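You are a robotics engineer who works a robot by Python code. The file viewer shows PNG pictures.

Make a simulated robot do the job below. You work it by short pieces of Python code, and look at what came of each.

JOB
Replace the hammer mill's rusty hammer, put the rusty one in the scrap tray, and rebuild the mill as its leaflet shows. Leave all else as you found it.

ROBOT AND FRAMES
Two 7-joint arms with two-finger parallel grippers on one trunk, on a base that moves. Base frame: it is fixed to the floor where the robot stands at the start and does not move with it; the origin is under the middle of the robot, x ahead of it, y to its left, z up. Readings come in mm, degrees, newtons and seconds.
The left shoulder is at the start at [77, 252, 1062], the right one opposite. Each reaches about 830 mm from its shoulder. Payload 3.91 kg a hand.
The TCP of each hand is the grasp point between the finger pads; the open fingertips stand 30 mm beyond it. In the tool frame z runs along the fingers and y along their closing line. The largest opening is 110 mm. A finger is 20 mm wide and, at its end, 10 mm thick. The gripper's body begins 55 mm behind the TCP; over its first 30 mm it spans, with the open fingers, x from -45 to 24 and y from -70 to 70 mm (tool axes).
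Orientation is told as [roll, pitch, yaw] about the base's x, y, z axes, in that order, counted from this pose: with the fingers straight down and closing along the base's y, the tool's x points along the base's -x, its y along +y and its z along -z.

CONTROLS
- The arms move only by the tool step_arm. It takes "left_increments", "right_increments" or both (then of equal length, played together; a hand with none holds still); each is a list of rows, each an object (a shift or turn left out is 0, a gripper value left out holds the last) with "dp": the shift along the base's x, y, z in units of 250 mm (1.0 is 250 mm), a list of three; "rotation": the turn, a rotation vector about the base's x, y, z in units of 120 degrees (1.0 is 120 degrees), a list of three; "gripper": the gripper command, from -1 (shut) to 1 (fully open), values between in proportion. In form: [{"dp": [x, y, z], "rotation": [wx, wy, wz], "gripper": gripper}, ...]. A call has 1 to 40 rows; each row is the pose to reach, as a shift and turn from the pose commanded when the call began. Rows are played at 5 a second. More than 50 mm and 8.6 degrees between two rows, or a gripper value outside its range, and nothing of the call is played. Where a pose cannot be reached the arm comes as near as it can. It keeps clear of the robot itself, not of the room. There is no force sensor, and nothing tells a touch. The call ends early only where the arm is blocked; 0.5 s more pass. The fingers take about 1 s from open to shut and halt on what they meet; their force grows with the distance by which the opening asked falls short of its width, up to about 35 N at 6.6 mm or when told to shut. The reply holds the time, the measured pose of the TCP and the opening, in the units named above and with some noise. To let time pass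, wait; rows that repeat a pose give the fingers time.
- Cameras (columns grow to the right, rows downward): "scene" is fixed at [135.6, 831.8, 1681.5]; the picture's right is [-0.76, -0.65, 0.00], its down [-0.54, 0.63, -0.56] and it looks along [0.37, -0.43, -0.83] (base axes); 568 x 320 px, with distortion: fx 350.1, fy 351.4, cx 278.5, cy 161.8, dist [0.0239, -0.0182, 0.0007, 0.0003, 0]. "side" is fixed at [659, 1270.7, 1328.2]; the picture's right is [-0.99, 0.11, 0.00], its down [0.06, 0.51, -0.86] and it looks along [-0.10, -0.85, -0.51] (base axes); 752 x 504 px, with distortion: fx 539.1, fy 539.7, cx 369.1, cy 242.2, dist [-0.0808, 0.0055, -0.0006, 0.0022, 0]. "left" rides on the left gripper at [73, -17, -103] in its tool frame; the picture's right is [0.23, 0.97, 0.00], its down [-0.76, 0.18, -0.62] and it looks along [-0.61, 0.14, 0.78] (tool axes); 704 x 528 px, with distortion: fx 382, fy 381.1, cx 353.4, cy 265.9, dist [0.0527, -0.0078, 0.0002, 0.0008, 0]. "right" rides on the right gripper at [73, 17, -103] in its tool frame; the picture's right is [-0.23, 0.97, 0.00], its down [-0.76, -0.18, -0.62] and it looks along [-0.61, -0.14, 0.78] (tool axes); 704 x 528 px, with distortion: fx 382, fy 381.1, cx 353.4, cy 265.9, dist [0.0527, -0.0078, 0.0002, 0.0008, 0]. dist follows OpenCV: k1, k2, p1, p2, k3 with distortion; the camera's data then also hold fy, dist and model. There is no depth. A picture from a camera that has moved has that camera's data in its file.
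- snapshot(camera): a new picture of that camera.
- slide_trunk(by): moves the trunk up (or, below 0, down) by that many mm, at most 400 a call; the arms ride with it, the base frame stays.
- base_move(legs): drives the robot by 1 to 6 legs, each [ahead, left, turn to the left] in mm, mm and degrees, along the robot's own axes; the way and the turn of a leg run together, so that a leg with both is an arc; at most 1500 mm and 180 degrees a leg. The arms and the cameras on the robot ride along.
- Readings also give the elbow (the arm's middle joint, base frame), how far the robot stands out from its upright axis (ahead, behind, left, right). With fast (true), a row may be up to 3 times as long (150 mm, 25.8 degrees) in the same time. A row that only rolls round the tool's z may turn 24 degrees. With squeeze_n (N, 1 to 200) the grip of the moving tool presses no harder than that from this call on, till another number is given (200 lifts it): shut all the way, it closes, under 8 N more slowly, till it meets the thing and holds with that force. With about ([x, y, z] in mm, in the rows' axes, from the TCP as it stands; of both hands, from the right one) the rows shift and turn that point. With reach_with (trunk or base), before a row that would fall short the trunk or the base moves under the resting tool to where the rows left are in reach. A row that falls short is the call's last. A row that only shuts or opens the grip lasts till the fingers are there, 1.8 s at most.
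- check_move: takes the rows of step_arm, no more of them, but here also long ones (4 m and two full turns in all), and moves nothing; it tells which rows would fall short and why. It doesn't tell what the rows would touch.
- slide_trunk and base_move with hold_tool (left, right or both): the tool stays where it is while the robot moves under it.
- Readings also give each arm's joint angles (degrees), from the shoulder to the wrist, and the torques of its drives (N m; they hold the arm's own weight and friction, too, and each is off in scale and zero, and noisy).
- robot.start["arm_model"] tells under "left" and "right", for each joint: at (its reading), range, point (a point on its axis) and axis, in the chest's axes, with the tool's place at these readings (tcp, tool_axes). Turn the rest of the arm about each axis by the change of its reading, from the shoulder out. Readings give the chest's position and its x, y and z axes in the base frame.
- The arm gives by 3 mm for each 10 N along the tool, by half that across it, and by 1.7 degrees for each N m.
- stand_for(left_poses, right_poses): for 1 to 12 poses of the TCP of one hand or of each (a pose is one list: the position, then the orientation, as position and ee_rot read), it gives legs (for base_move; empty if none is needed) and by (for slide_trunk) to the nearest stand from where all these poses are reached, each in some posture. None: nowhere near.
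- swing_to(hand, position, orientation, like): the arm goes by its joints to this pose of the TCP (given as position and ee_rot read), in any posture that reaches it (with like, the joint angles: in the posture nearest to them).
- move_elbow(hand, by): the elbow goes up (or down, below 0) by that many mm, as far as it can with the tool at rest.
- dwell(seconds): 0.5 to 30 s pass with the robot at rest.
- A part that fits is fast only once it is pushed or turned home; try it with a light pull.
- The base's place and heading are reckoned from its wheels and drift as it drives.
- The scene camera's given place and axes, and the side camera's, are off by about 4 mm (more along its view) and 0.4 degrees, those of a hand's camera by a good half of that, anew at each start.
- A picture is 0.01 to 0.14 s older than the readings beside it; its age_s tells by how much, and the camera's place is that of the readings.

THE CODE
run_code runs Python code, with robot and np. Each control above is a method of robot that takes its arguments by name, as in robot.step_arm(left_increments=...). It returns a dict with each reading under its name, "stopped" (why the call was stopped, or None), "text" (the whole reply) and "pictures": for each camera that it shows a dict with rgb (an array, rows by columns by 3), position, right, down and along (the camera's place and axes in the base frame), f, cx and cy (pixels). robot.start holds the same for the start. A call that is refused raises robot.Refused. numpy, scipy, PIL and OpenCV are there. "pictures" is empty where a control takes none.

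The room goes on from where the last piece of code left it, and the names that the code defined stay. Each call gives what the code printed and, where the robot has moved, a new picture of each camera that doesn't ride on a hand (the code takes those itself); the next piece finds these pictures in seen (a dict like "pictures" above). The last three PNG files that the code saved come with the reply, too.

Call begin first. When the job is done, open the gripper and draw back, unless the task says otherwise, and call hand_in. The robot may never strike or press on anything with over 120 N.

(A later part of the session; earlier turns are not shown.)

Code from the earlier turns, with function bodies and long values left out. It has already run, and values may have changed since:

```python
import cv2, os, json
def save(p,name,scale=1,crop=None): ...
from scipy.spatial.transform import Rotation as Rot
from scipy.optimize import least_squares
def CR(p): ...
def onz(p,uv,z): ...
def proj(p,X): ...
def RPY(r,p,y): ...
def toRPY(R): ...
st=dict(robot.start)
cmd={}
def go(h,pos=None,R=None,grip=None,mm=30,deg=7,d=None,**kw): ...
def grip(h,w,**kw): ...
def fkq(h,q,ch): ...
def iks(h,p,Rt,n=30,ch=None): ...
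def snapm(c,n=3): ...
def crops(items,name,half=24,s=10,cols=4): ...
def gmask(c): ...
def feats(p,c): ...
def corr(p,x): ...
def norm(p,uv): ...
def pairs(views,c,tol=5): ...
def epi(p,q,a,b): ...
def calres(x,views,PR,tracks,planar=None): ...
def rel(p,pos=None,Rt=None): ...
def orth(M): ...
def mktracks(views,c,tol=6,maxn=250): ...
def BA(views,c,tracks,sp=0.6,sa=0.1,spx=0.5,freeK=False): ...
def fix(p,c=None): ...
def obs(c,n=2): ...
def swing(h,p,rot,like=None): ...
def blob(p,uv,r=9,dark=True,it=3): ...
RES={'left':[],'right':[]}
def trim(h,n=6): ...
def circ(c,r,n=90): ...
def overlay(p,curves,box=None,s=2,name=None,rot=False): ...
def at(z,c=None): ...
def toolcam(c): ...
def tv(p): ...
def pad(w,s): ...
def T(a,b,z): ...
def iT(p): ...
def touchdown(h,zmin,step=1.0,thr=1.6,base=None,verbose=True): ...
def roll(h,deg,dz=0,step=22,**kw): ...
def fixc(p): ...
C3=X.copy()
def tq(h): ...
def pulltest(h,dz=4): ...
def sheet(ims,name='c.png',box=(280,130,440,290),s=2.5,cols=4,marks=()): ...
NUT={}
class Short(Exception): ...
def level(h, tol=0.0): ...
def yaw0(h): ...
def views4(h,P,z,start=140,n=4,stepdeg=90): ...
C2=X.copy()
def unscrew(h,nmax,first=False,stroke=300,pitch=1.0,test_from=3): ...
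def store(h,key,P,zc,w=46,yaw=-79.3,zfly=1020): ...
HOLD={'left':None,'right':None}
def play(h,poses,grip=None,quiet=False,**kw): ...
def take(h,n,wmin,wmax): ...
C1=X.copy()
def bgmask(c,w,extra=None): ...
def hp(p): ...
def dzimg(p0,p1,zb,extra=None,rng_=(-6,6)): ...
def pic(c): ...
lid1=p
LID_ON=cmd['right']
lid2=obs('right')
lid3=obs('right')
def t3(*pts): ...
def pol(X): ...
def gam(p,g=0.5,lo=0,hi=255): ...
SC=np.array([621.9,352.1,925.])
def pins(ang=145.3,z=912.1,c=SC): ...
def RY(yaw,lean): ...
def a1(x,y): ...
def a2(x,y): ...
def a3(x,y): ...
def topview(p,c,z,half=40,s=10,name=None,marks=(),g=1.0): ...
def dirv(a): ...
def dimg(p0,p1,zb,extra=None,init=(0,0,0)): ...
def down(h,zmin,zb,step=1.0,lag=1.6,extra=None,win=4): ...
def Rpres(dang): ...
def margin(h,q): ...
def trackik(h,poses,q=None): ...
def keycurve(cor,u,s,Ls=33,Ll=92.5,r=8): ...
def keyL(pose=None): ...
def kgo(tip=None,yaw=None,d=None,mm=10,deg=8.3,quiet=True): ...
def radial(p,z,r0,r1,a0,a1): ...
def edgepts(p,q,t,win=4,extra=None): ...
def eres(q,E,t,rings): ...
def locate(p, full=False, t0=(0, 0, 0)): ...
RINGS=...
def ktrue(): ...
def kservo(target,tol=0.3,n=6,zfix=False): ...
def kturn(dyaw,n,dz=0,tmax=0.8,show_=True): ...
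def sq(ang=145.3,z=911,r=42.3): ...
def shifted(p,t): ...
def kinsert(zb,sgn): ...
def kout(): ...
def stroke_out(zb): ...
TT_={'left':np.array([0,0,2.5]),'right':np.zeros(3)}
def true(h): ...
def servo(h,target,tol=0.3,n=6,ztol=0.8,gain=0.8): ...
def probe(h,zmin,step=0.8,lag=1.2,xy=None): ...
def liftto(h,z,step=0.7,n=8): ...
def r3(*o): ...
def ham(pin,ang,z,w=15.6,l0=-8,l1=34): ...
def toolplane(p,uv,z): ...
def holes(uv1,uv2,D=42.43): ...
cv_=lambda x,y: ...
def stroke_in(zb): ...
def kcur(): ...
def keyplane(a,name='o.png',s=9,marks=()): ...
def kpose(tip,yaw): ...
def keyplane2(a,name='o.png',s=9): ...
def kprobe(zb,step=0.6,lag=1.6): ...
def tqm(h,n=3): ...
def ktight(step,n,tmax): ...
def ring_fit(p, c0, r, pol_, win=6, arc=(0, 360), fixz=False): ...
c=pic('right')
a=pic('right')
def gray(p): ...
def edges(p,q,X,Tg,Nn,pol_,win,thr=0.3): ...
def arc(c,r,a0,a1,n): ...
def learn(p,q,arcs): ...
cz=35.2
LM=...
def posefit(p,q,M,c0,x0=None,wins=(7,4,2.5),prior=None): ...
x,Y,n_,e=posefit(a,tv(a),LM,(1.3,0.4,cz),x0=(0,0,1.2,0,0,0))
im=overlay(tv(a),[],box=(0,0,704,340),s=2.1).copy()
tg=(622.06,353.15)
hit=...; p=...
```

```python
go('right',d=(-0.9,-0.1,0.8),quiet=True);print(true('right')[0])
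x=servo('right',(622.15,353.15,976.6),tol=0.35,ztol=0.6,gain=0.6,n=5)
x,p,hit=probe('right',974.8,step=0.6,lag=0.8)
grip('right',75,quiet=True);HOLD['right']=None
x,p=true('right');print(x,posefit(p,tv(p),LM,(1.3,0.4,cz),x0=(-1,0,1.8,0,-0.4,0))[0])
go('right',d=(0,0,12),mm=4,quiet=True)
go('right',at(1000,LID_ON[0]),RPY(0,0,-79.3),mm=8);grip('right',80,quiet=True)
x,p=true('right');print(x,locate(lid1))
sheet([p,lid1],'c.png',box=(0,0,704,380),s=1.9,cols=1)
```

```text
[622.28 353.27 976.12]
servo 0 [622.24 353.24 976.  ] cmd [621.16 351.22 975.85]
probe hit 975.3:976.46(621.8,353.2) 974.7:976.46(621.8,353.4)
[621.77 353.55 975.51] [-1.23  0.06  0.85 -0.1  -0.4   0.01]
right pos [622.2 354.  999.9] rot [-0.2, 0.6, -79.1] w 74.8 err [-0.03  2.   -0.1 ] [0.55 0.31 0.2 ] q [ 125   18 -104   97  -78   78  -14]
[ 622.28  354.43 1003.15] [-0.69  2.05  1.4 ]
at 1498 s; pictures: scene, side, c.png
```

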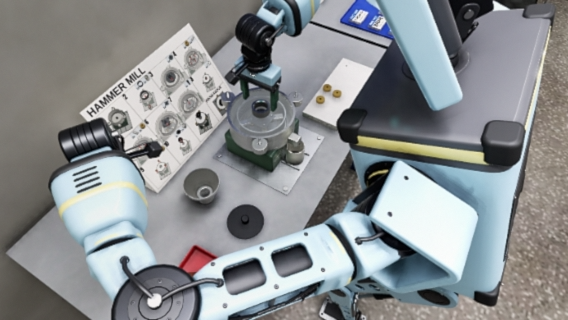

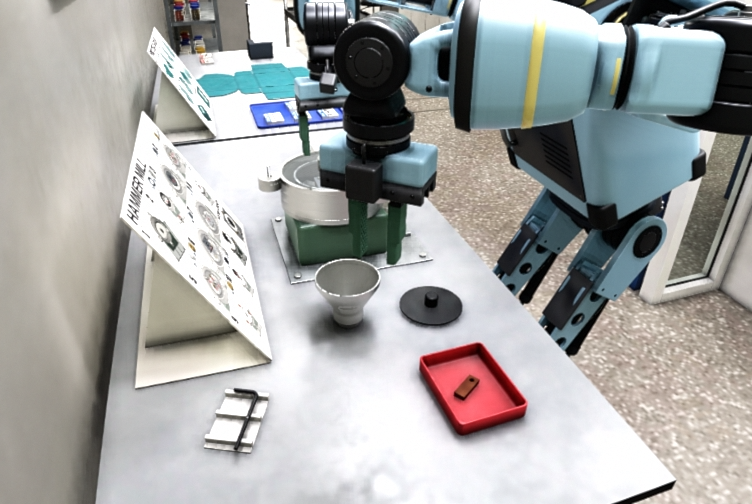

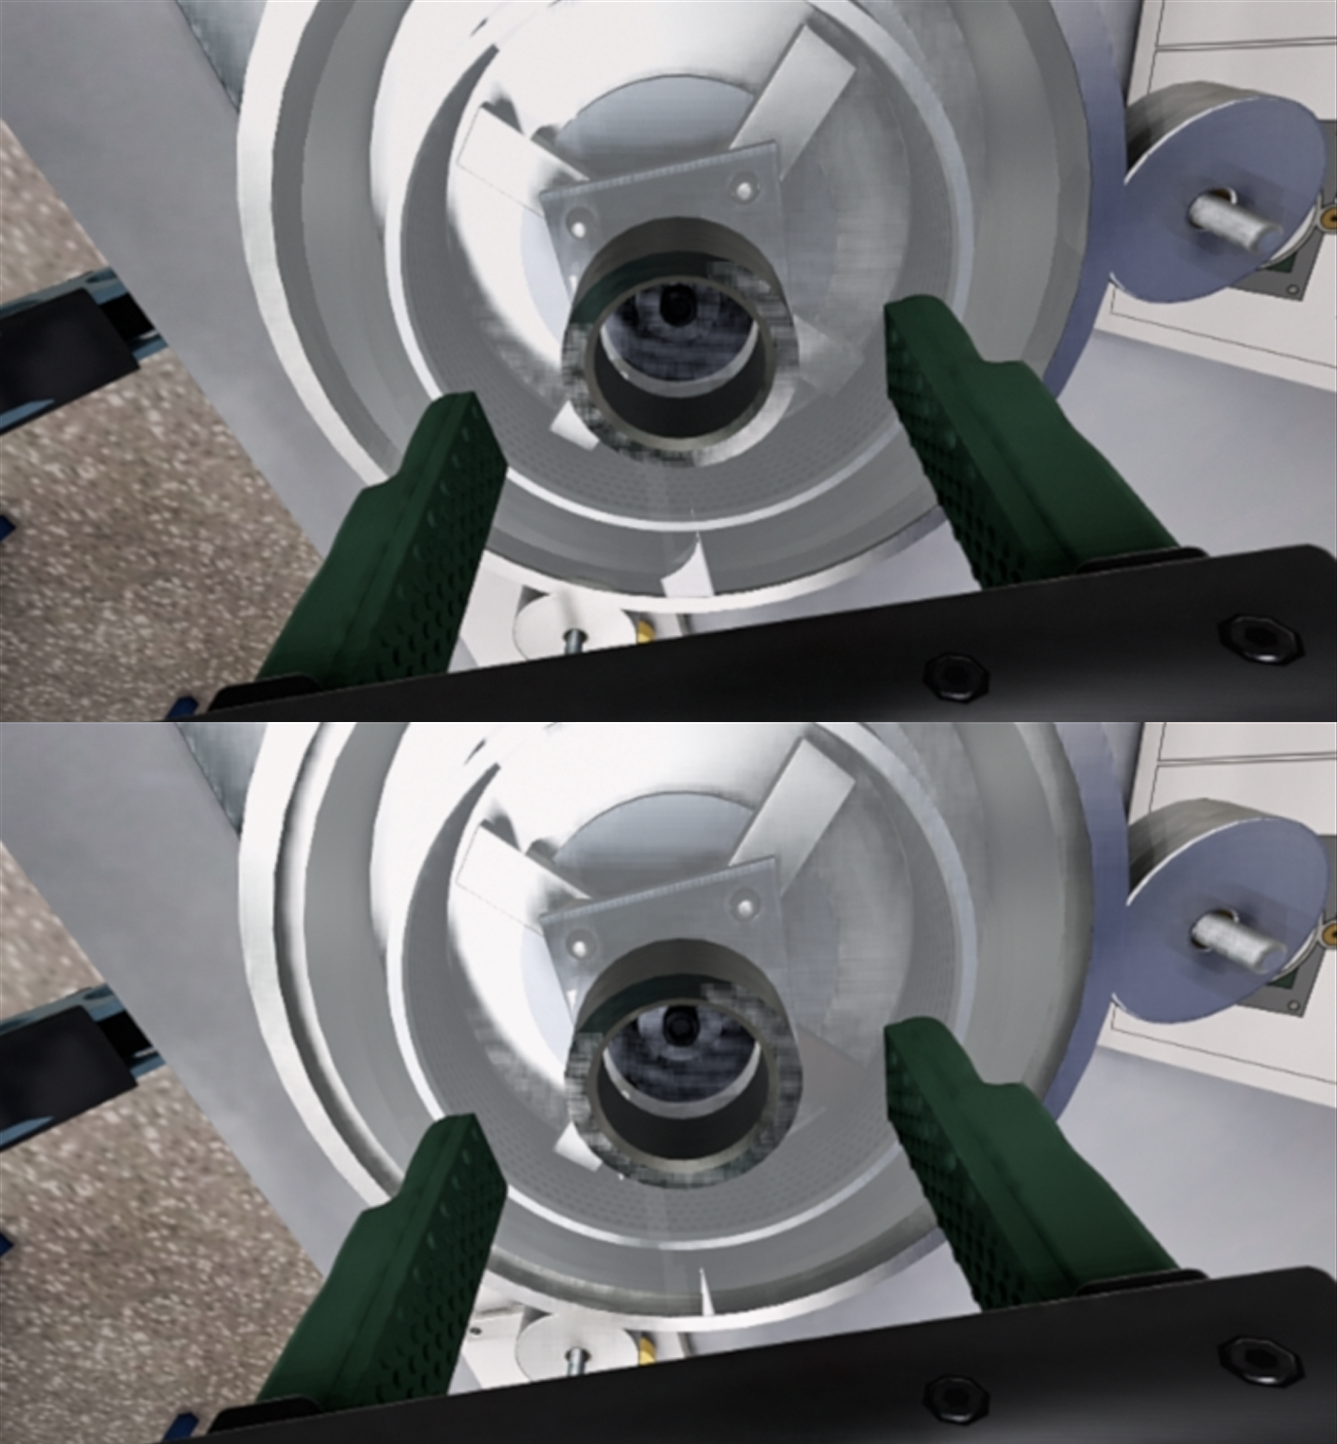

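```python
lid_back=p
CS={3:np.array(C3,float),2:np.array(C2,float),1:np.array(C1,float)};print(CS)
YW={3:-109.3,2:10.7,1:-229.3}
def toyaw(h,y,**kw):
    # roll to the given unwrapped yaw (right hand: q7 about -91-yaw)
    cur=toRPY(cmd[h][1])[2];est=-100-st[h+'_joint angles'][6];cur=cur+360*np.round((est-cur)/360)
    if abs(y-cur)>0.01: roll(h,y-cur,**kw)
go('right',d=(0,0,10),quiet=True);grip('right',44,quiet=True)
SV={};RES['right'].clear()
for i in(1,2,3):
    go('right',at(1010,CS[i]),quiet=True,mm=25);toyaw('right',YW[i])
    go('right',at(1010,CS[i]),RPY(0,0,YW[i]));a=pic('right')
    go('right',at(990,CS[i]),mm=8);b=pic('right')
    SV[i]=[a,b];go('right',d=(0,0,20),quiet=True)
print(np.mean(RES['right'],0),len(RES['right']))
save(np.vstack([np.hstack([overlay(fixc(p),[circ(at(939.1,CS[i]),21),at(956.5,CS[i]),circ(at(939.1,SC),98.2,200),circ(at(939.1,SC),91.7,200)],box=(150,0,560,260),s=1.8) for p in SV[i]]) for i in(1,2,3)]),'o.png')
```

```text
{3: array([584. , 242.7, 956.8]), 2: array([736.6, 373.9, 957.3]), 1: array([546.1, 439.4, 956.4])}
right pos [ 546.7  441.2 1010.2] rot [-0.4, 0.4, 130.4] w 43.5 err [0.6 1.8 0.2] [-0.04 -0.56 -0.3 ] q [ 140   -2 -116   95  -62   64  144]
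right pos [547.7 442.5 989.2] rot [-0.1, 0.5, 130.5] w 43.5 err [ 1.6  3.1 -0.8] [-0.31 -0.4  -0.2 ] q [ 138   -2 -118   94  -64   62  144]
right pos [ 738.1  376.7 1010.4] rot [0.2, 0.2, 10.8] w 43.5 err [1.5 2.8 0.4] [0.16 0.23 0.1 ] q [ 119    8  -99   62  -80   86 -127]
right pos [737.2 376.9 989.5] rot [0.0, 0.2, 10.7] w 43.5 err [ 0.6  3.  -0.5] [-0.04  0.2  -0.  ] q [ 117    8 -100   62  -81   84 -126]
right pos [ 584.7  244.  1009.9] rot [-0.3, 0.2, -109.6] w 43.5 err [ 0.7  1.3 -0.1] [ 0.29  0.22 -0.3 ] q [ 132   37 -109  118  -79   76   18]
right pos [585.5 245.2 990.6] rot [-0.3, 0.2, -109.5] w 43.5 err [1.5 2.5 0.6] [ 0.29  0.22 -0.2 ] q [ 130   36 -110  118  -82   75   19]
[ 1.19  2.35 -0.16  0.09 -0.01 -0.08] 16
at 1518 s; pictures: scene, side, o.png
```

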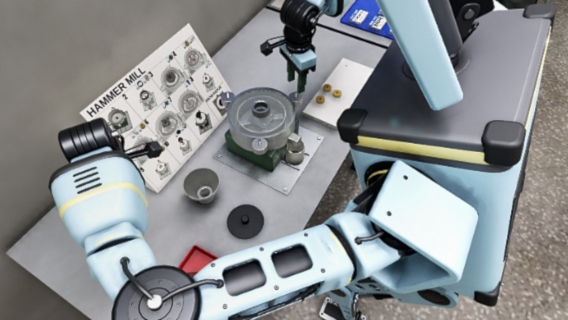

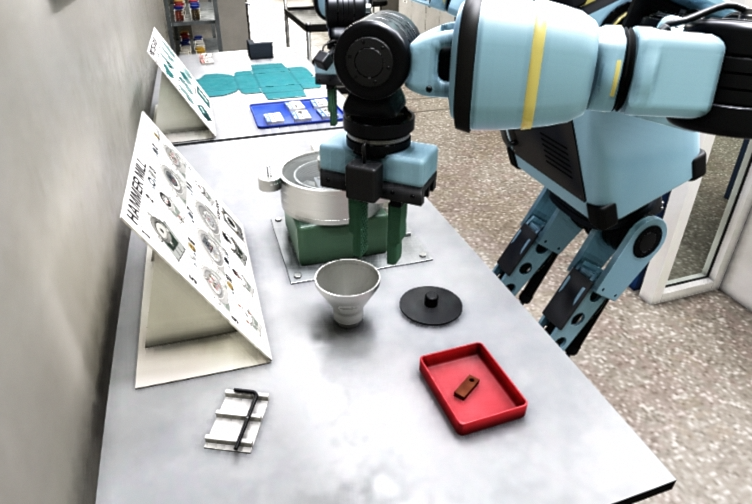

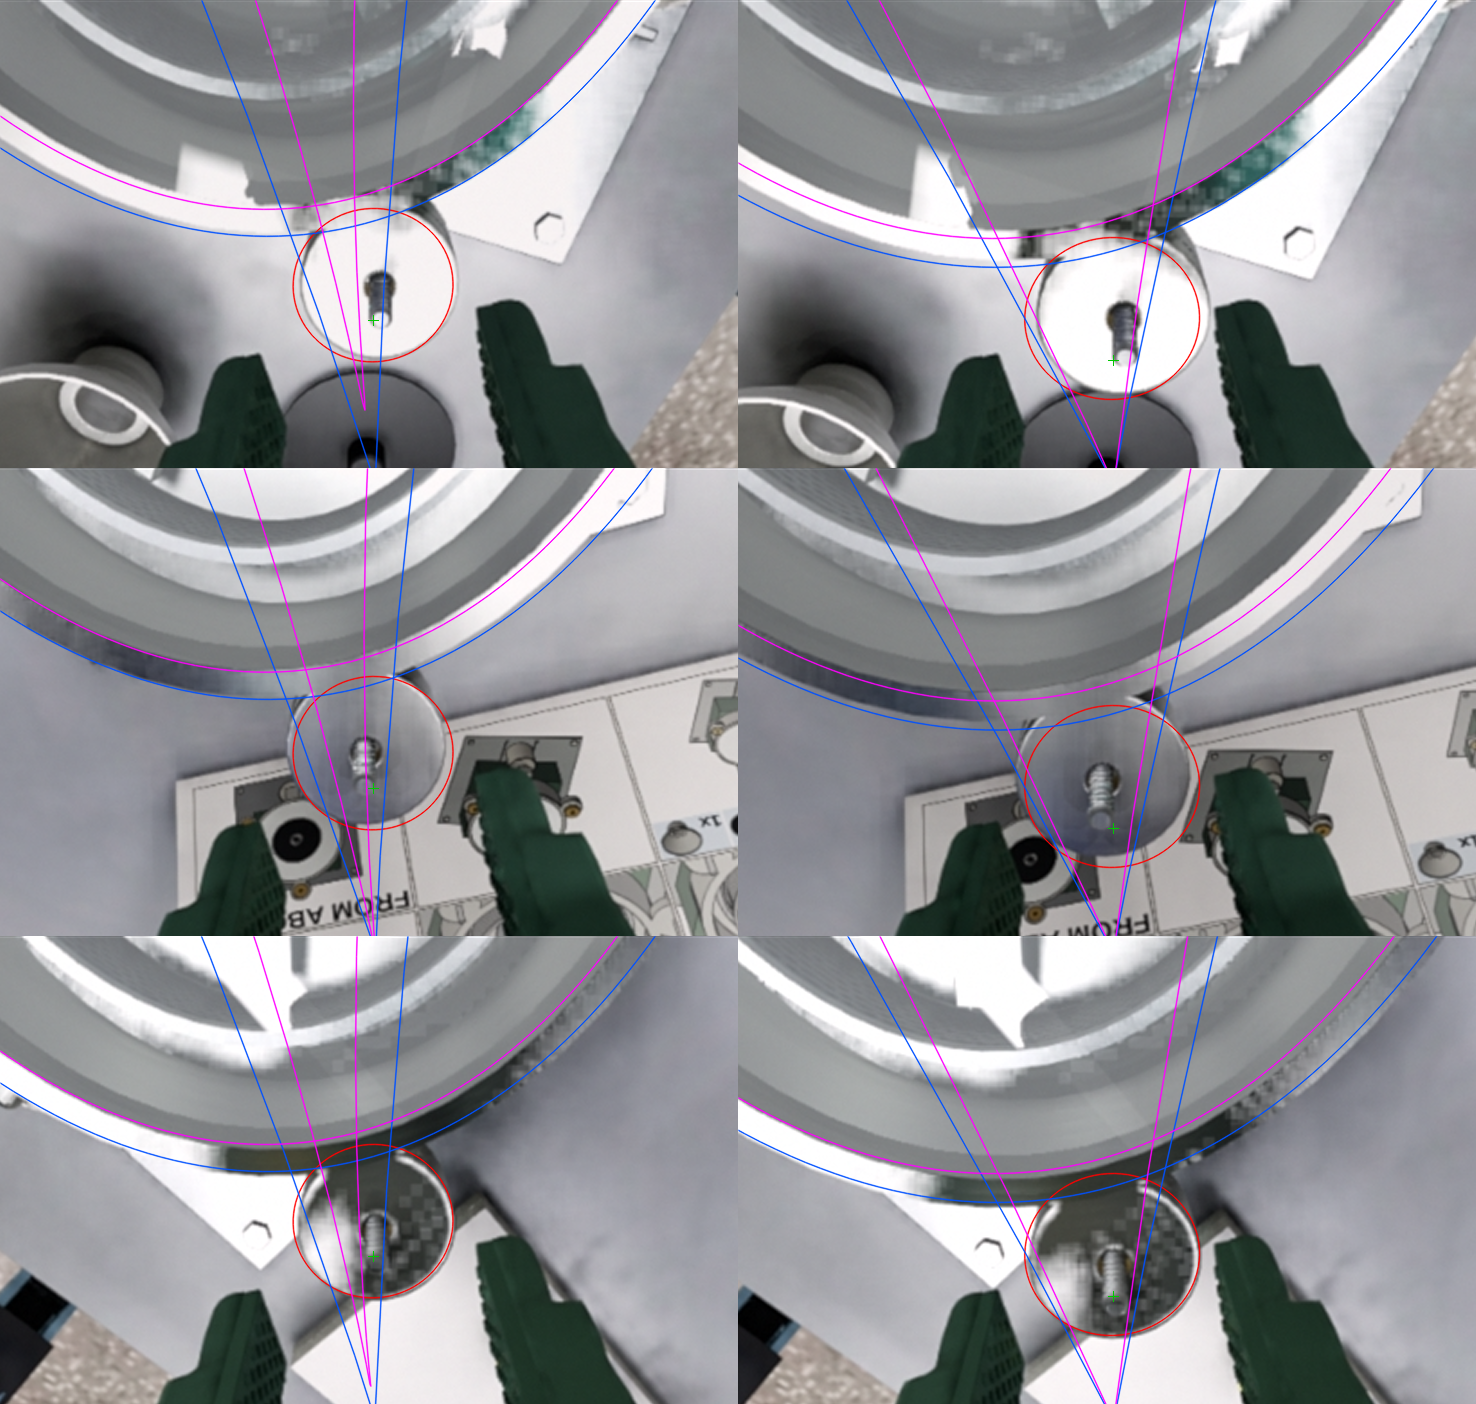

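```python
trim('right',16)
print(RINGS)
def locate2(p,t0=(0,0,0),wins=(6,3),full=False):
    # rims of sieve and housing plus the lid's ring
    global RINGS
    q=fixc(p);t=np.array(t0,float);m=bgmask(p['cam'],p['w'],[[x,y,z] for x in(-17,17) for y in(-17,17) for z in(15,33)])
    R_=[(r,z,pl) for r,z,pl in RINGS]+[(98.2,939.1,0),(91.7,939.1,0)]
    A=[arc(at(z,SC),r,0,358,180) for r,z,pl in R_];X,Tg,Nn=[np.vstack([a[i] for a in A]) for i in range(3)];pol_=np.repeat([r[2] for r in R_],180);kk=np.repeat(np.arange(len(R_)),180)
    Xc=(X-t-q['position'])@CR(q);v=(Xc[:,2]>30)&(np.abs(Xc[:,0]/Xc[:,2])<0.9)&(np.abs(Xc[:,1]/Xc[:,2])<0.68)
    X,Tg,Nn,pol_,kk=X[v],Tg[v],Nn[v],pol_[v],kk[v]
    for w_ in wins:
        P,nn,ok=edges(p,q,X-t,Tg,Nn,pol_,w_,0.4);ok&=m[np.clip(P[:,1].astype(int),0,527),np.clip(P[:,0].astype(int),0,703)]>0
        s=least_squares(lambda t:((proj(q,X[ok]-t)-P[ok])*nn[ok]).sum(1),t,loss='cauchy',f_scale=0.6);t=s.x
    if full: print('   ',[(int(k),int((kk[ok]==k).sum()),round(float(np.median(s.fun[kk[ok]==k])),2)) for k in np.unique(kk[ok])])
    return t
rows=[]
for i in(1,2,3):
    row=[]
    for p in SV[i]:
        t=locate2(p,(1.2,2.3,1),full=True);print(i,t,locate(p,t0=(1.2,2.3,1)));p['t']=t
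        q=shifted(p,t);u=proj(q,at(950,CS[i])).round()
        row.append(overlay(q,[circ(at(939.1,CS[i]),21),circ(at(956.7,CS[i]),2.3),circ(at(939.1,CS[i]),4)],box=(u[0]-55,u[1]-62,u[0]+55,u[1]+42),s=4.5))
    rows.append(np.vstack(row))
save(np.hstack(rows),'o.png')
```

```text
trim [ 1.19  2.35 -0.16  0.09 -0.01 -0.08]
[[np.float64(68.06993553073858), np.float64(928.8357885578959), 1], [np.float64(71.69868959268706), np.float64(928.8357885578959), -1], [np.float64(89.00628228725292), np.float64(930.0355911818414), 1], [np.float64(98.25090656309172), np.float64(930.0355911818414), -1]]
    [(0, 28, -0.26), (1, 35, 0.45), (3, 2, 0.09), (4, 34, -0.35), (5, 48, -0.08)]
1 [ 1.1   2.2  -0.32] [0.97 1.03 4.99]
    [(0, 27, -0.24), (1, 33, 0.52), (2, 1, -2.48), (3, 3, -2.2), (4, 41, -0.2), (5, 50, -0.19)]
1 [ 1.92  3.43 -0.42] [1.85 2.62 3.07]
    [(0, 37, -0.38), (1, 36, 0.62), (4, 40, -0.11), (5, 48, -0.12)]
2 [ 0.83  1.06 -0.22] [0.21 2.2  3.49]
    [(0, 37, -0.45), (1, 36, 0.68), (4, 39, -0.18), (5, 51, -0.0)]
2 [ 2.3   1.76 -0.05] [1.47 2.85 4.44]
    [(0, 39, -0.1), (1, 23, 0.19), (3, 1, -2.26), (4, 40, -0.23), (5, 56, 0.19)]
3 [0.18 1.76 1.22] [0.64 1.98 3.19]
    [(0, 43, -0.26), (1, 33, 0.32), (4, 49, -0.2), (5, 50, 0.06)]
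3 [0.27 2.05 1.49] [0.6  2.15 2.41]
at 1518 s; pictures: o.png
```

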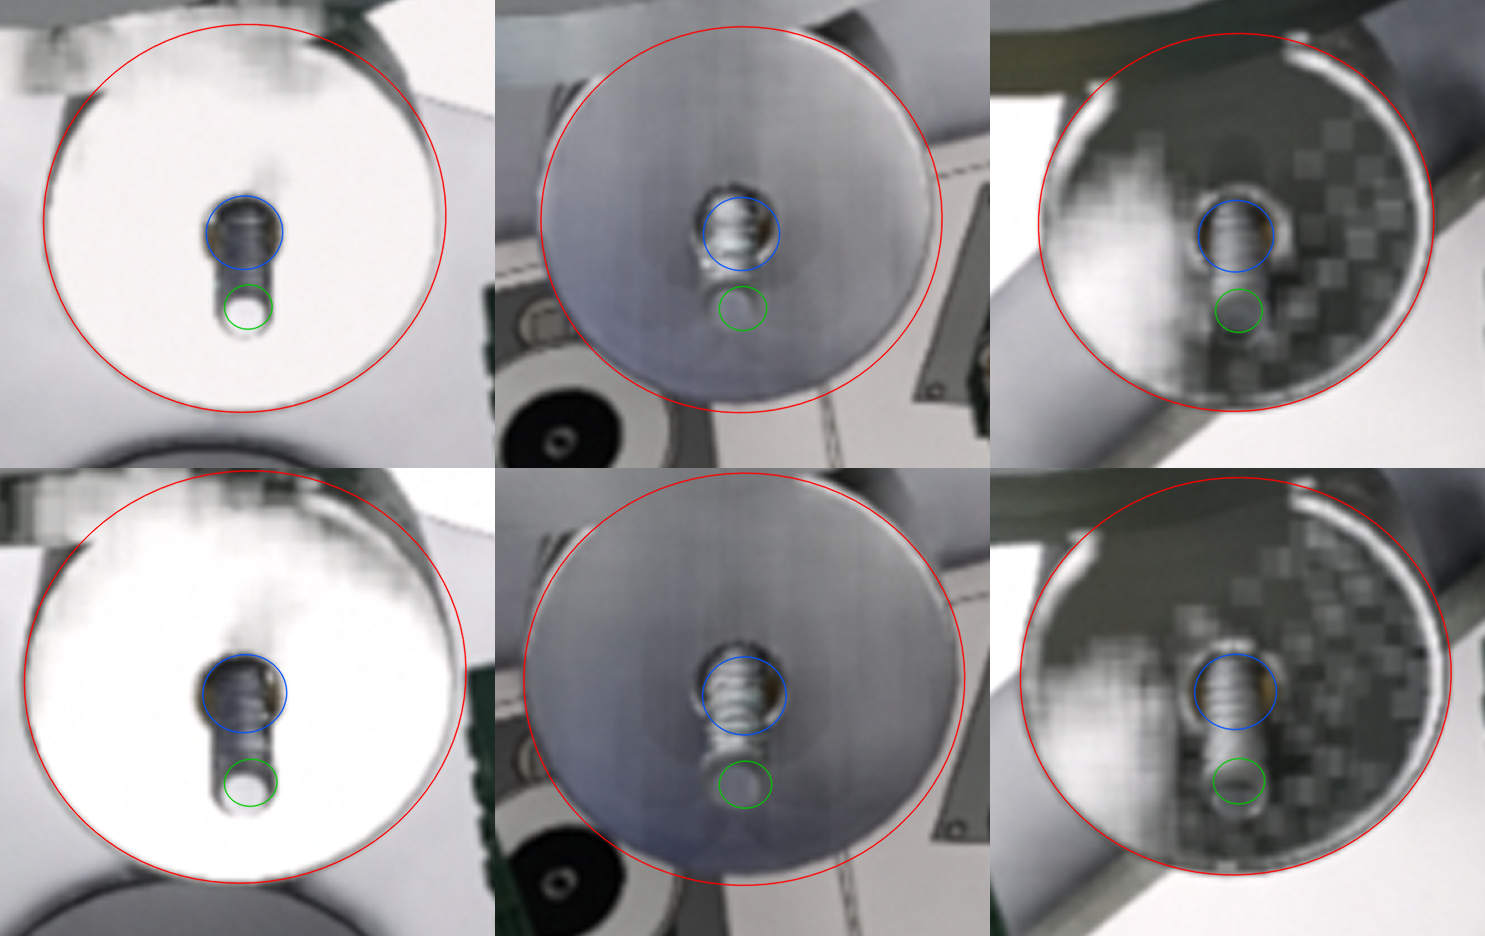

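```python
px={1:[(245,314),(246,790-468)],2:[(737-495,308),(738-495,785-468)],3:[(1238-990,318),(1238-990,791-468)]}
ST={}
for i in(1,2,3):
    o=[]
    for p,(x_,y_) in zip(SV[i],px[i]):
        q=shifted(p,p['t']);u=proj(q,at(950,CS[i])).round();o.append(onz(q,(u[0]-55+x_/4.5,u[1]-62+y_/4.5),958.3))
    ST[i]=np.mean(o,0);print(i,o,CS[i],np.linalg.norm((ST[i]-SC)[:2]))
print(NUT['n1'].keys(),NUT['n1']['pose'][0])
go('right',at(1010,CS[3]),RPY(0,0,-109.3),quiet=True)
go('right',(590,100,1000),RPY(0,0,-169.3),mm=25,quiet=True)
go('right',(604.6,41.1,900),mm=20)
go('right',(604.6,41.1,870),mm=10)
a=pic('right')
overlay(fixc(a),[circ((604.6,41.1,819),15),circ((561.8,41.2,819),15),circ(at(819,NUT['n1']['pose'][0]),15)],box=(150,0,560,330),s=3,name='o.png')
```

```text
1 [array([546.38, 439.54, 958.3 ]), array([546.54, 439.48, 958.3 ])] [546.1 439.4 956.4] 115.46178397627608
2 [array([735.79, 373.39, 958.3 ]), array([735.78, 373.32, 958.3 ])] [736.6 373.9 957.3] 115.84966205568841
3 [array([583.94, 242.72, 958.3 ]), array([583.87, 242.64, 958.3 ])] [584.  242.7 956.8] 115.82880428456883
dict_keys(['pose', 'held', 'open']) [586.31 102.28 838.  ]
right pos [606.3  39.4 900.3] rot [-0.2, 0.2, -169.1] w 43.5 err [ 1.7 -1.7  0.3] [ 0.23 -0.16  0.2 ] q [ 125   69 -123  121  -97   70   52]
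right pos [605.1  39.7 869.2] rot [-0.2, 0.2, -169.1] w 43.5 err [ 0.5 -1.4 -0.8] [ 0.23 -0.16  0.2 ] q [ 121   68 -124  119 -100   66   53]
at 1523 s; pictures: scene, side, o.png
```

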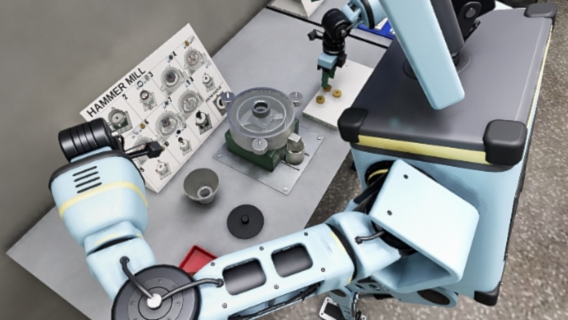

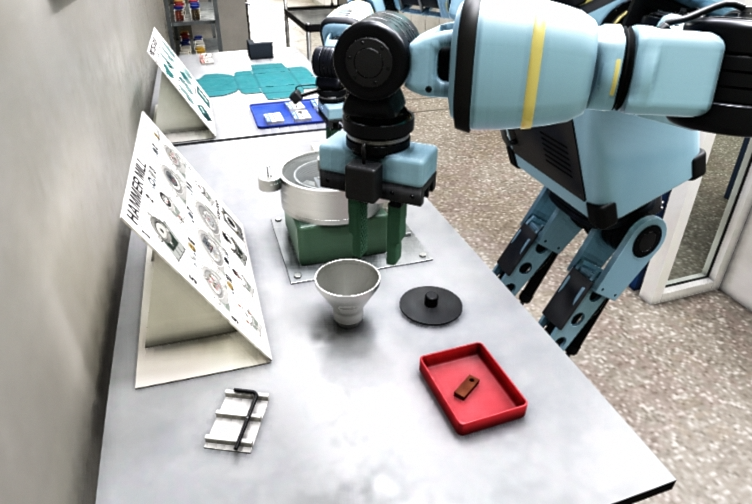

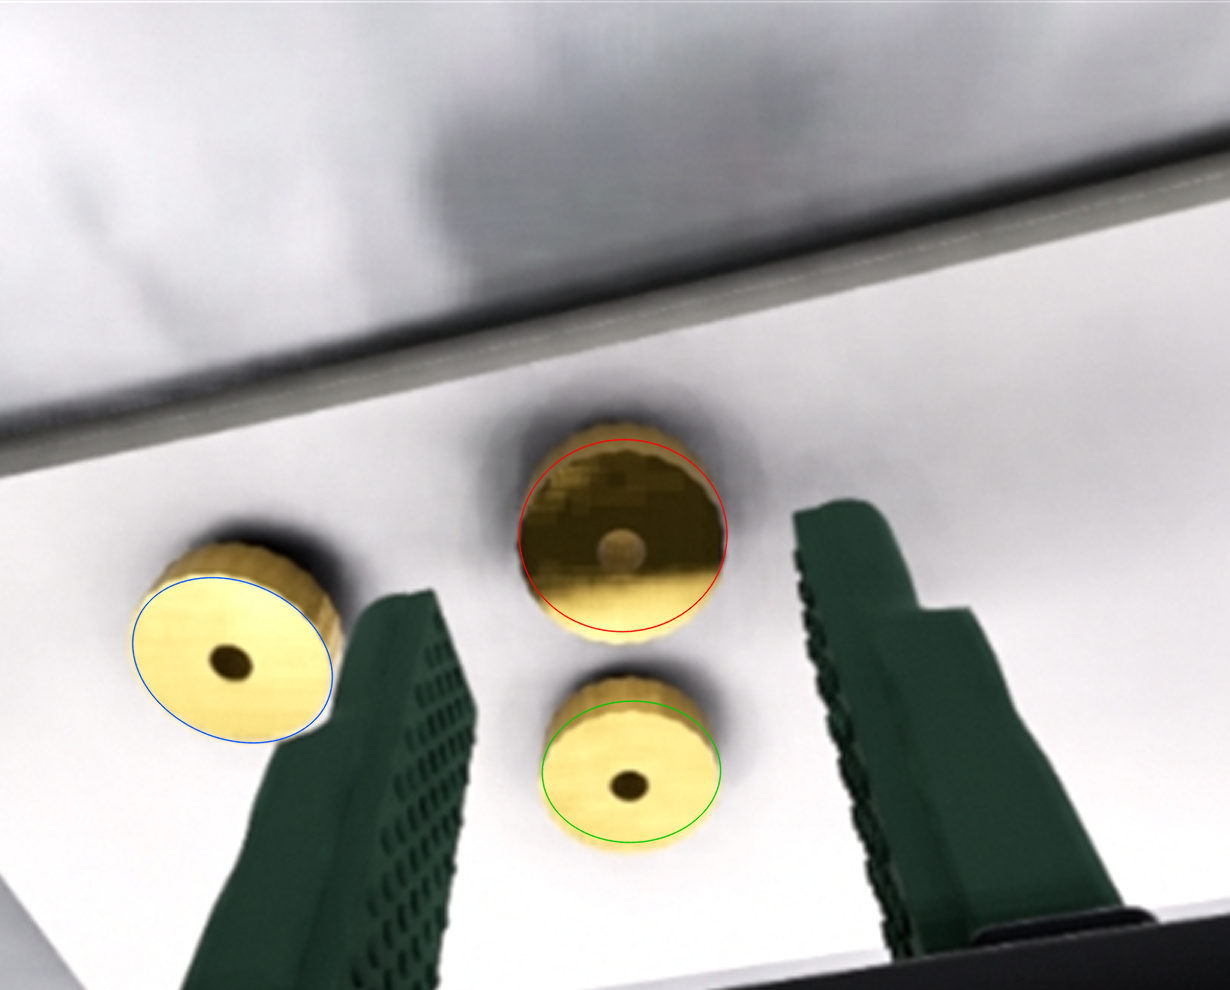

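```python
q=fixc(a)
NP={3:onz(q,(150+621/3,551/3),819),2:onz(q,(150+629/3,786/3),819),1:onz(q,(150+231/3,663/3),819)};print(NP)
go('right',at(850,NP[3]),mm=8,quiet=True)
go('right',at(837,NP[3]),mm=3)
a=pic('right')
sheet([a,NUT['n1']['open'],NUT['n1']['held']],'c.png',box=(280,130,430,280),s=3.4,cols=3,marks=[circ((0,0,18),15),circ((0,0,18),3.2)])
```

```text
{3: array([603.01,  41.4 , 819.  ]), 2: array([559.4 ,  41.59, 819.  ]), 1: array([586.55, 102.61, 819.  ])}
right pos [602.4  40.8 836.6] rot [-0.2, 0.2, -169.2] w 43.5 err [-0.61 -0.6  -0.4 ] [ 0.23 -0.16  0.1 ] q [ 115   66 -122  117 -104   63   54]
at 1526 s; pictures: scene, side, c.png
```

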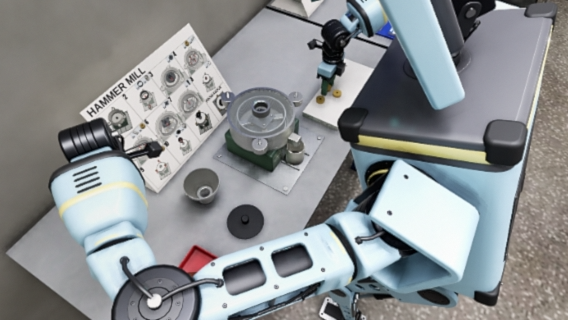

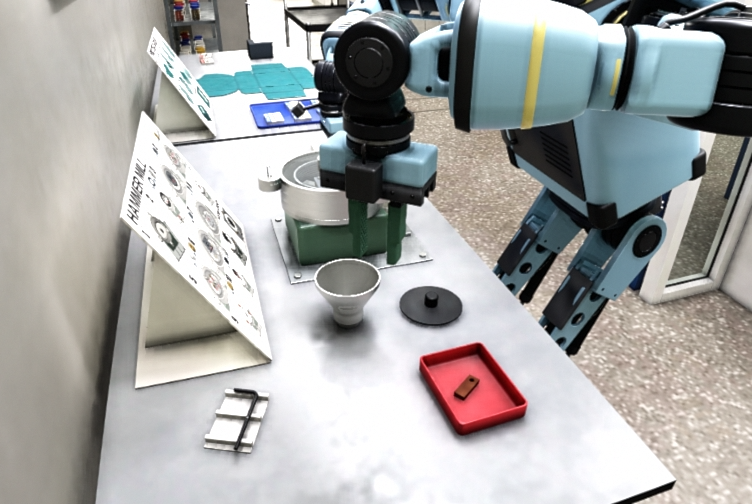

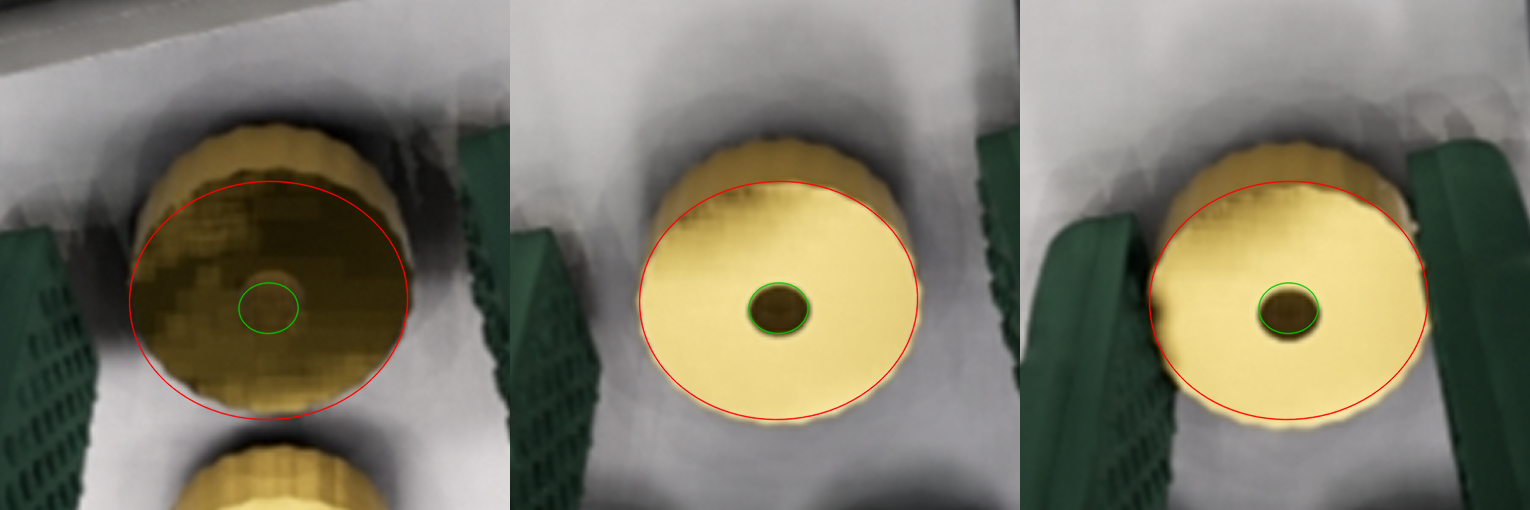

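```python
go('right',d=cmd['right'][1]@np.array([1.2,0.35,0.8]),quiet=True)
take('right',18,27,31.5)
b=pic('right')
go('right',d=(0,0,10),mm=3,quiet=True)
go('right',d=(0,0,40),mm=10,quiet=True)
go('right',R=RPY(0,0,-109.3),deg=5)
c=pic('right')
print(ring_fit(c,(0,0,17.5),3.2,1,win=3,fixz=True),ring_fit(c,(0,0,17.5),15,1,win=3,arc=(120,240),fixz=True))
sheet([b,c],'c.png',box=(290,140,420,270),s=5.5,cols=3,marks=[circ((0,0,17.5),15),circ((0,0,17.5),3.2),circ((0,0,31),15)])
```

```text
grip 29.2
right pos [605.3  41.  885.7] rot [-0.1, 0.2, -109.2] w 29.2 err [ 1.05 -0.28 -0.5 ] [0.22 0.03 0.1 ] q [ 120   69 -119  120  -99   70   -8]
(array([-0.69, -0.18, 17.5 ]), 120, 0.24) (array([-0.96, -0.27, 17.5 ]), 22, 0.21)
at 1533 s; pictures: scene, side, c.png
```

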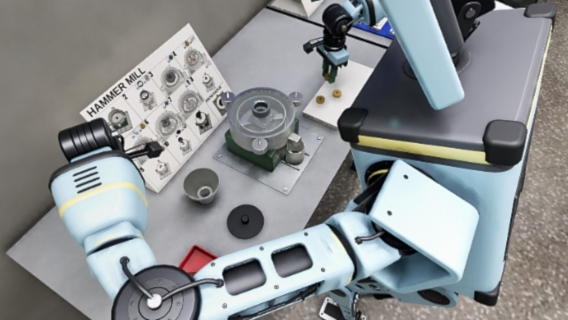

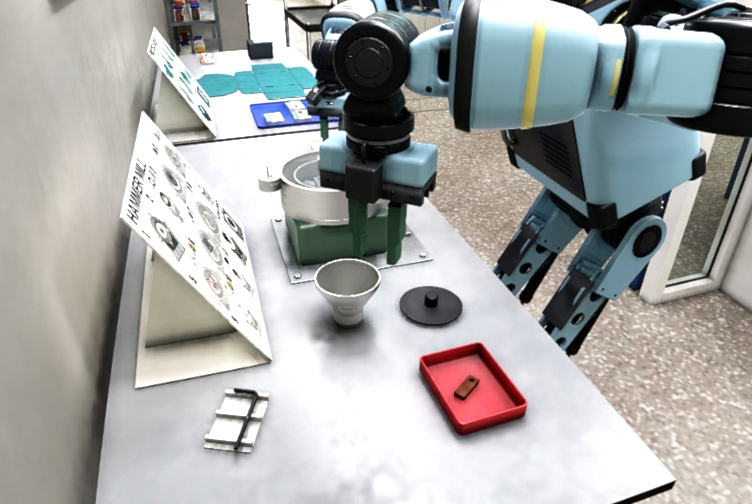

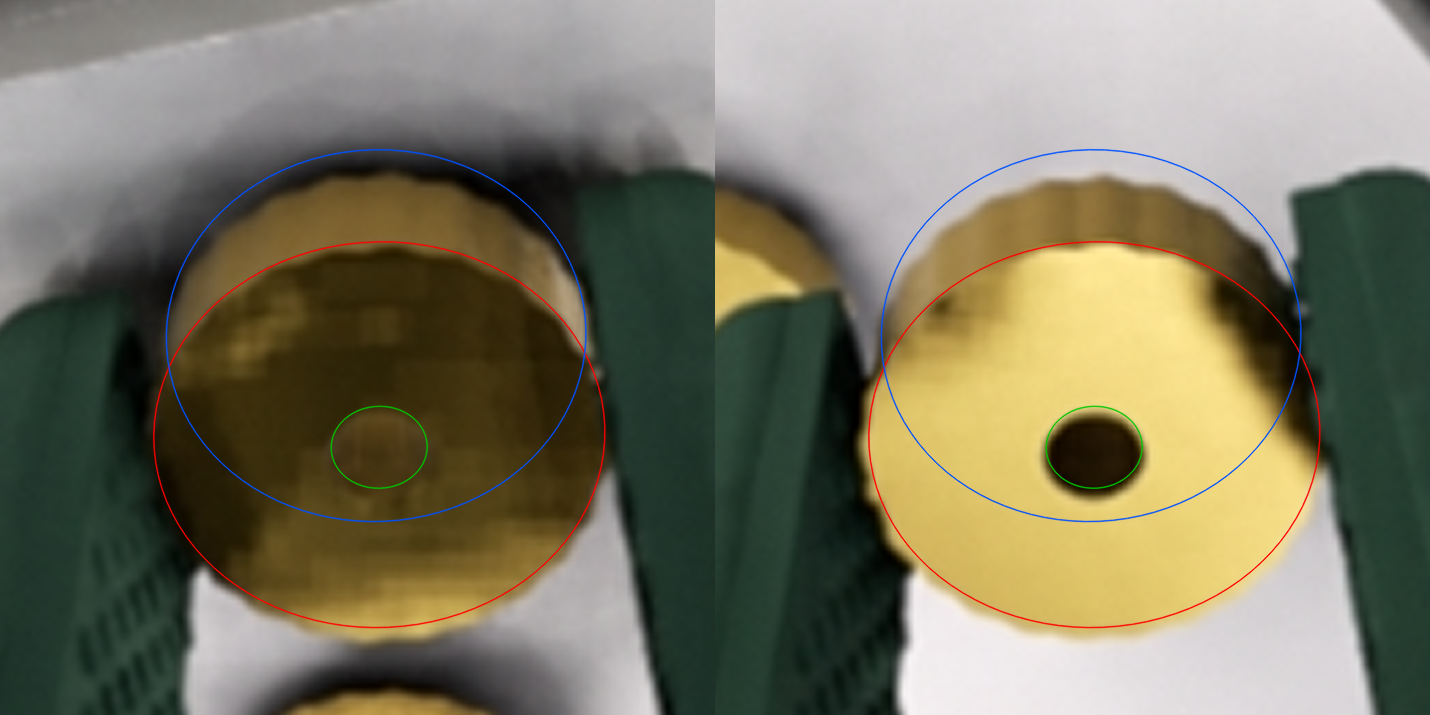

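```python
def true2(h='right'):
    p=pic(h);t=locate2(p,TT_[h]);TT_[h]=t;p['t']=t;return cmd[h][0]+t,p
def servo2(target,tol=0.3,n=6,ztol=0.8,gain=0.7,h='right'):
    for i in range(n):
        x,p=true2(h);e=np.array(target)-x
        if np.linalg.norm(e[:2])<tol and abs(e[2])<ztol: break
        if i<n-1: go(h,d=e*gain,quiet=True)
    print('servo',i,x,'cmd',cmd[h][0]);return x,p
def probe2(zmin,step=0.8,lag=1.2,xy=None,h='right',gain=0.35):
    x,p=true2(h);gaps=[x[2]-cmd[h][0][2]];log=[]
    while x[2]>zmin:
        d=np.array([0,0,-step])
        if xy is not None: d[:2]=np.clip((np.array(xy)[:2]-x[:2])*gain,-0.3,0.3)
        go(h,d=d,quiet=True);x,p=true2(h);gaps.append(x[2]-cmd[h][0][2]);e=x[:2]-(np.array(xy)[:2] if xy is not None else 0);log.append('%.1f:%.2f(%.1f,%.1f)'%(cmd[h][0][2],x[2],*e))
        if len(gaps)>3 and gaps[-1]-gaps[-4]>lag and gaps[-1]-min(gaps)>lag*1.4: print('probe hit',' '.join(log));return x,p,True
    print('probe free',' '.join(log));return x,p,False
def nutview(p,i):
    q=shifted(p,p['t']);return overlay(q,[circ(at(939.1,ST[i]),20.7),circ(at(958.3,ST[i]),2.3)],box=(290,110,420,270),s=4)
go('right',(595,80,1000),mm=12,quiet=True)
go('right',at(1012,ST[3]),mm=12)
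TT_['right']=np.array([0,0,1.])
NB=np.array([-0.4,-0.15,0]);tg=(ST[3]-cmd['right'][1]@NB)[:2]
x,a=servo2(at(1012,tg),n=3)
go('right',d=(0,0,-17),mm=4,quiet=True)
x,b=servo2(at(993.5,tg))
print(ring_fit(b,(0,0,17.5),3.2,0 or 1,win=3,fixz=True),st['right_width'])
save(np.hstack([nutview(a,3),nutview(b,3)]),'o.png')
```

```text
right pos [ 582.8  244.3 1012.4] rot [-0.1, 0.2, -109.3] w 29.2 err [-1.1   1.62  0.4 ] [0.22 0.03 0.  ] q [ 129   38 -107  118  -81   78   18]
servo 1 [ 584.26  243.05 1011.61] cmd [ 585.27  242.49 1011.06]
servo 5 [584.36 243.12 993.06] cmd [585.97 243.2  991.57]
(array([-0.71, -0.24, 17.5 ]), 81, 0.3) 29.2
at 1543 s; pictures: scene, side, o.png
```

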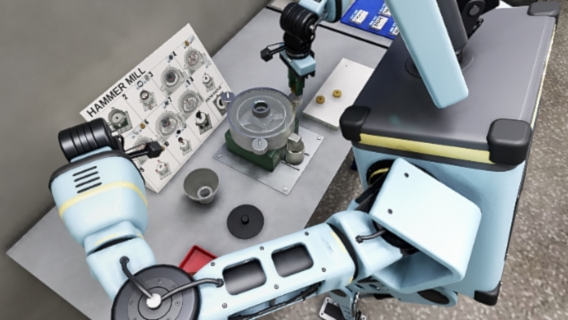

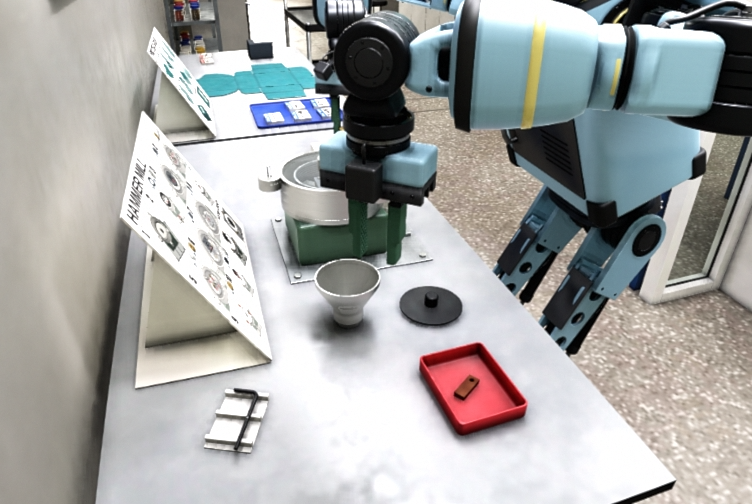

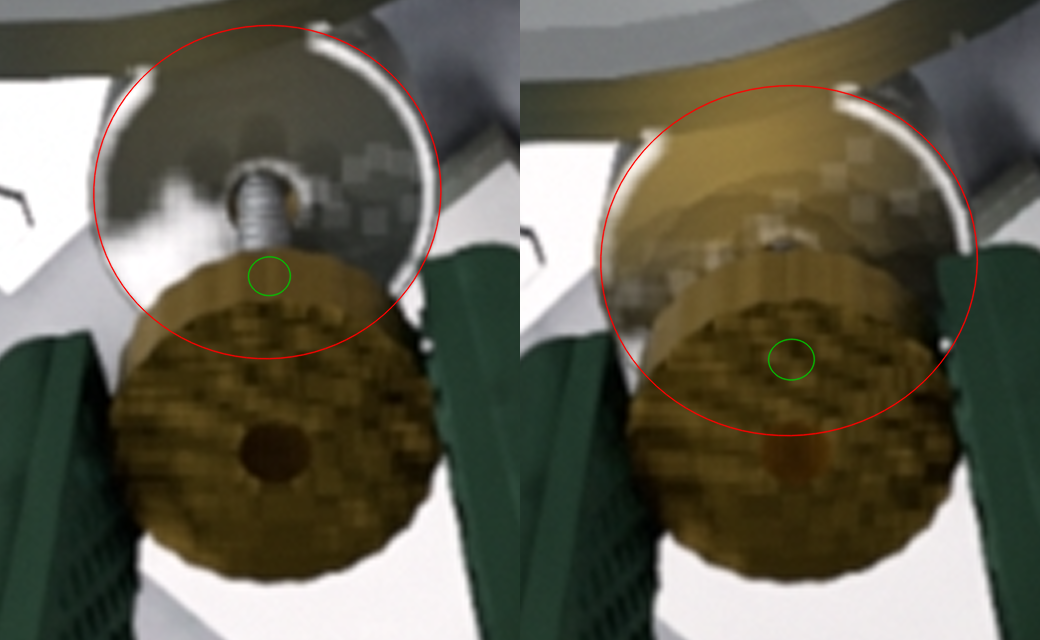

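```python
tg=(ST[3]-cmd['right'][1]@(NB+(0,0.3,0)))[:2]
x,p,hit=probe2(978,step=0.8,lag=1.3,xy=tg)
print(x,hit,ring_fit(p,(0,0,17.5),3.2,1,win=3,fixz=True),st['right_width'])
save(np.hstack([nutview(b,3),nutview(p,3)]),'o.png')
```

```text
probe hit 990.8:992.73(0.3,-0.1) 990.0:992.36(-0.1,-0.4) 989.2:991.75(-0.4,-0.7) 988.4:991.05(0.2,-0.3) 987.6:989.72(0.4,-0.1) 986.8:989.46(0.3,-0.2) 986.0:989.13(-0.2,-0.1) 985.2:988.90(-0.5,-0.1)
[583.37 243.05 988.9 ] True (array([-0.66, -0.32, 17.5 ]), 98, 0.44) 29.2
at 1546 s; pictures: scene, side, o.png
```

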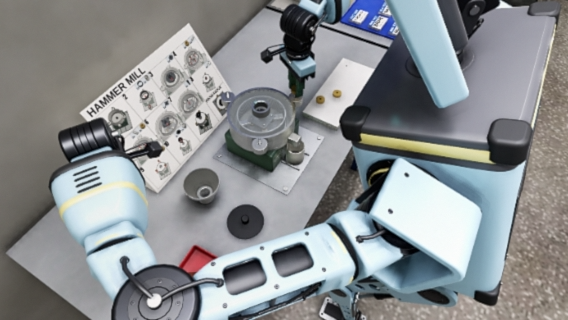

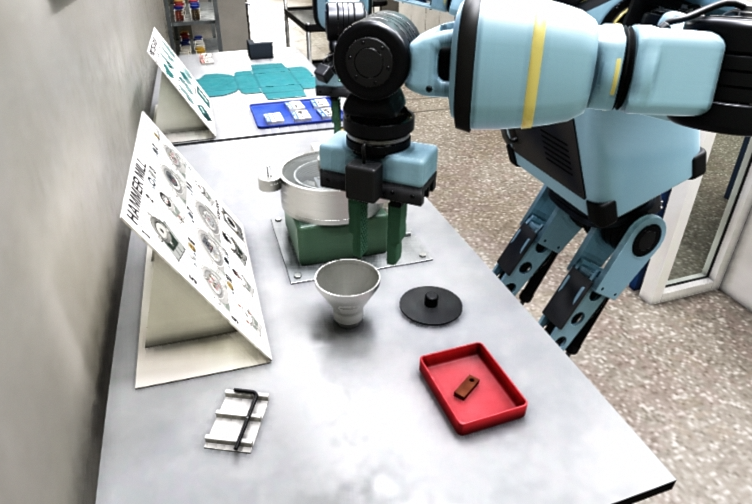

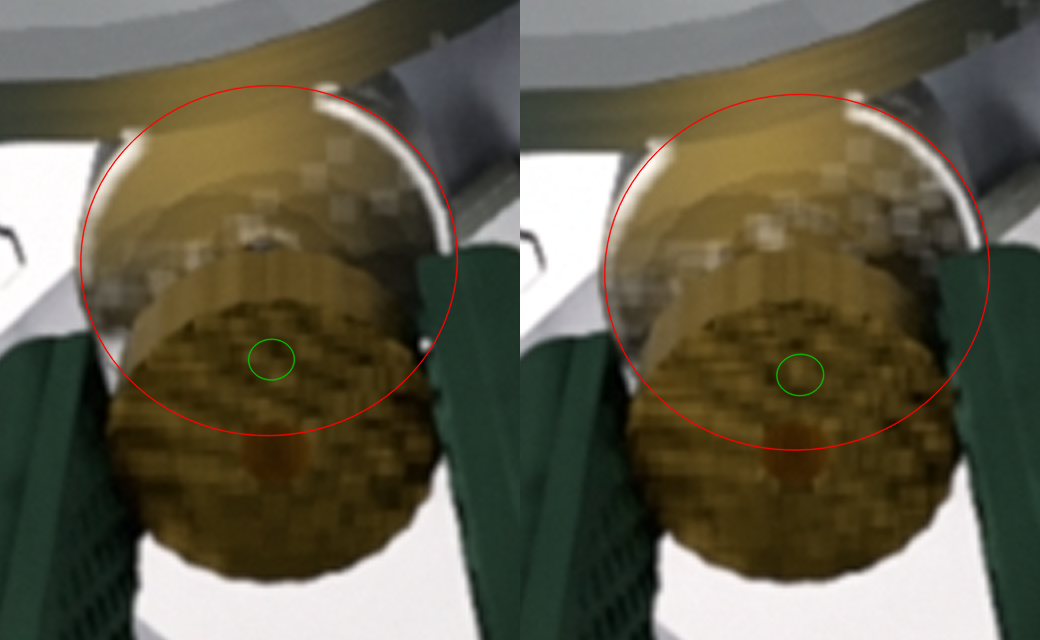

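```python
def search(offs,drop=1.3,h='right'):
    x0,p=true2(h);c0=cmd[h][0].copy();Rm=cmd[h][1]
    for o in offs:
        go(h,c0+Rm@np.array([o[0],o[1],0]),quiet=True);x,p=true2(h);print(o,(Rm.T@(np.r_[x[:2]-tg,0]))[:2],round(x[2],2))
        if x[2]<x0[2]-drop: return True,x,p
    return False,x,p
ok,x,p=search([(0.6,0.3),(1.2,0.3),(1.8,0.3),(2.4,0.3),(1.8,1.2),(1.0,1.5),(0,1.4),(-1,0.8),(-1.6,0.2),(-1,-0.6),(0,-0.9),(1,-0.9),(1.8,-0.6)])
print(ok,x,ring_fit(p,(0,0,17.5),3.2,1,win=3,fixz=True),st['right_width'])
save(nutview(p,3),'o.png')
```

```text
(0.6, 0.3) [-0.32 -0.49] 988.67
(1.2, 0.3) [-0.36 -0.43] 988.61
(1.8, 0.3) [ 0.25 -0.44] 988.23
(2.4, 0.3) [ 0.8  -0.31] 987.93
(1.8, 1.2) [ 0.52 -0.36] 986.12
Traceback (most recent call last):
  File "code170", line 8, in <module>
    print(ok,x,ring_fit(p,(0,0,17.5),3.2,1,win=3,fixz=True),st['right_width'])
               ~~~~~~~~^^^^^^^^^^^^^^^^^^^^^^^^^^^^^^^^^^^^
  File "code155", line 12, in ring_fit
    s=least_squares(f,c[:2] if fixz else c,loss='cauchy',f_scale=0.5);c=np.r_[s.x,c[len(s.x):]]
  File "code155", line 11, in <lambda>
    f=lambda x:((proj(q,np.r_[x,c[len(x):]]+r*er[ok])-P[ok])*nn[ok]).sum(1)
                 ~~~~^^^^^^^^^^^^^^^^^^^^^^^^^^^^^^^^
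  File "code2", line 15, in proj
    uv,_=cv2.projectPoints(Xc,np.zeros(3),np.zeros(3),K(p),np.array(p['dist'],float)); return uv[:,0].squeeze()
                                                                                              ~~^^^^^
TypeError: 'NoneType' object is not subscriptable
at 1548 s; pictures: scene, side
```

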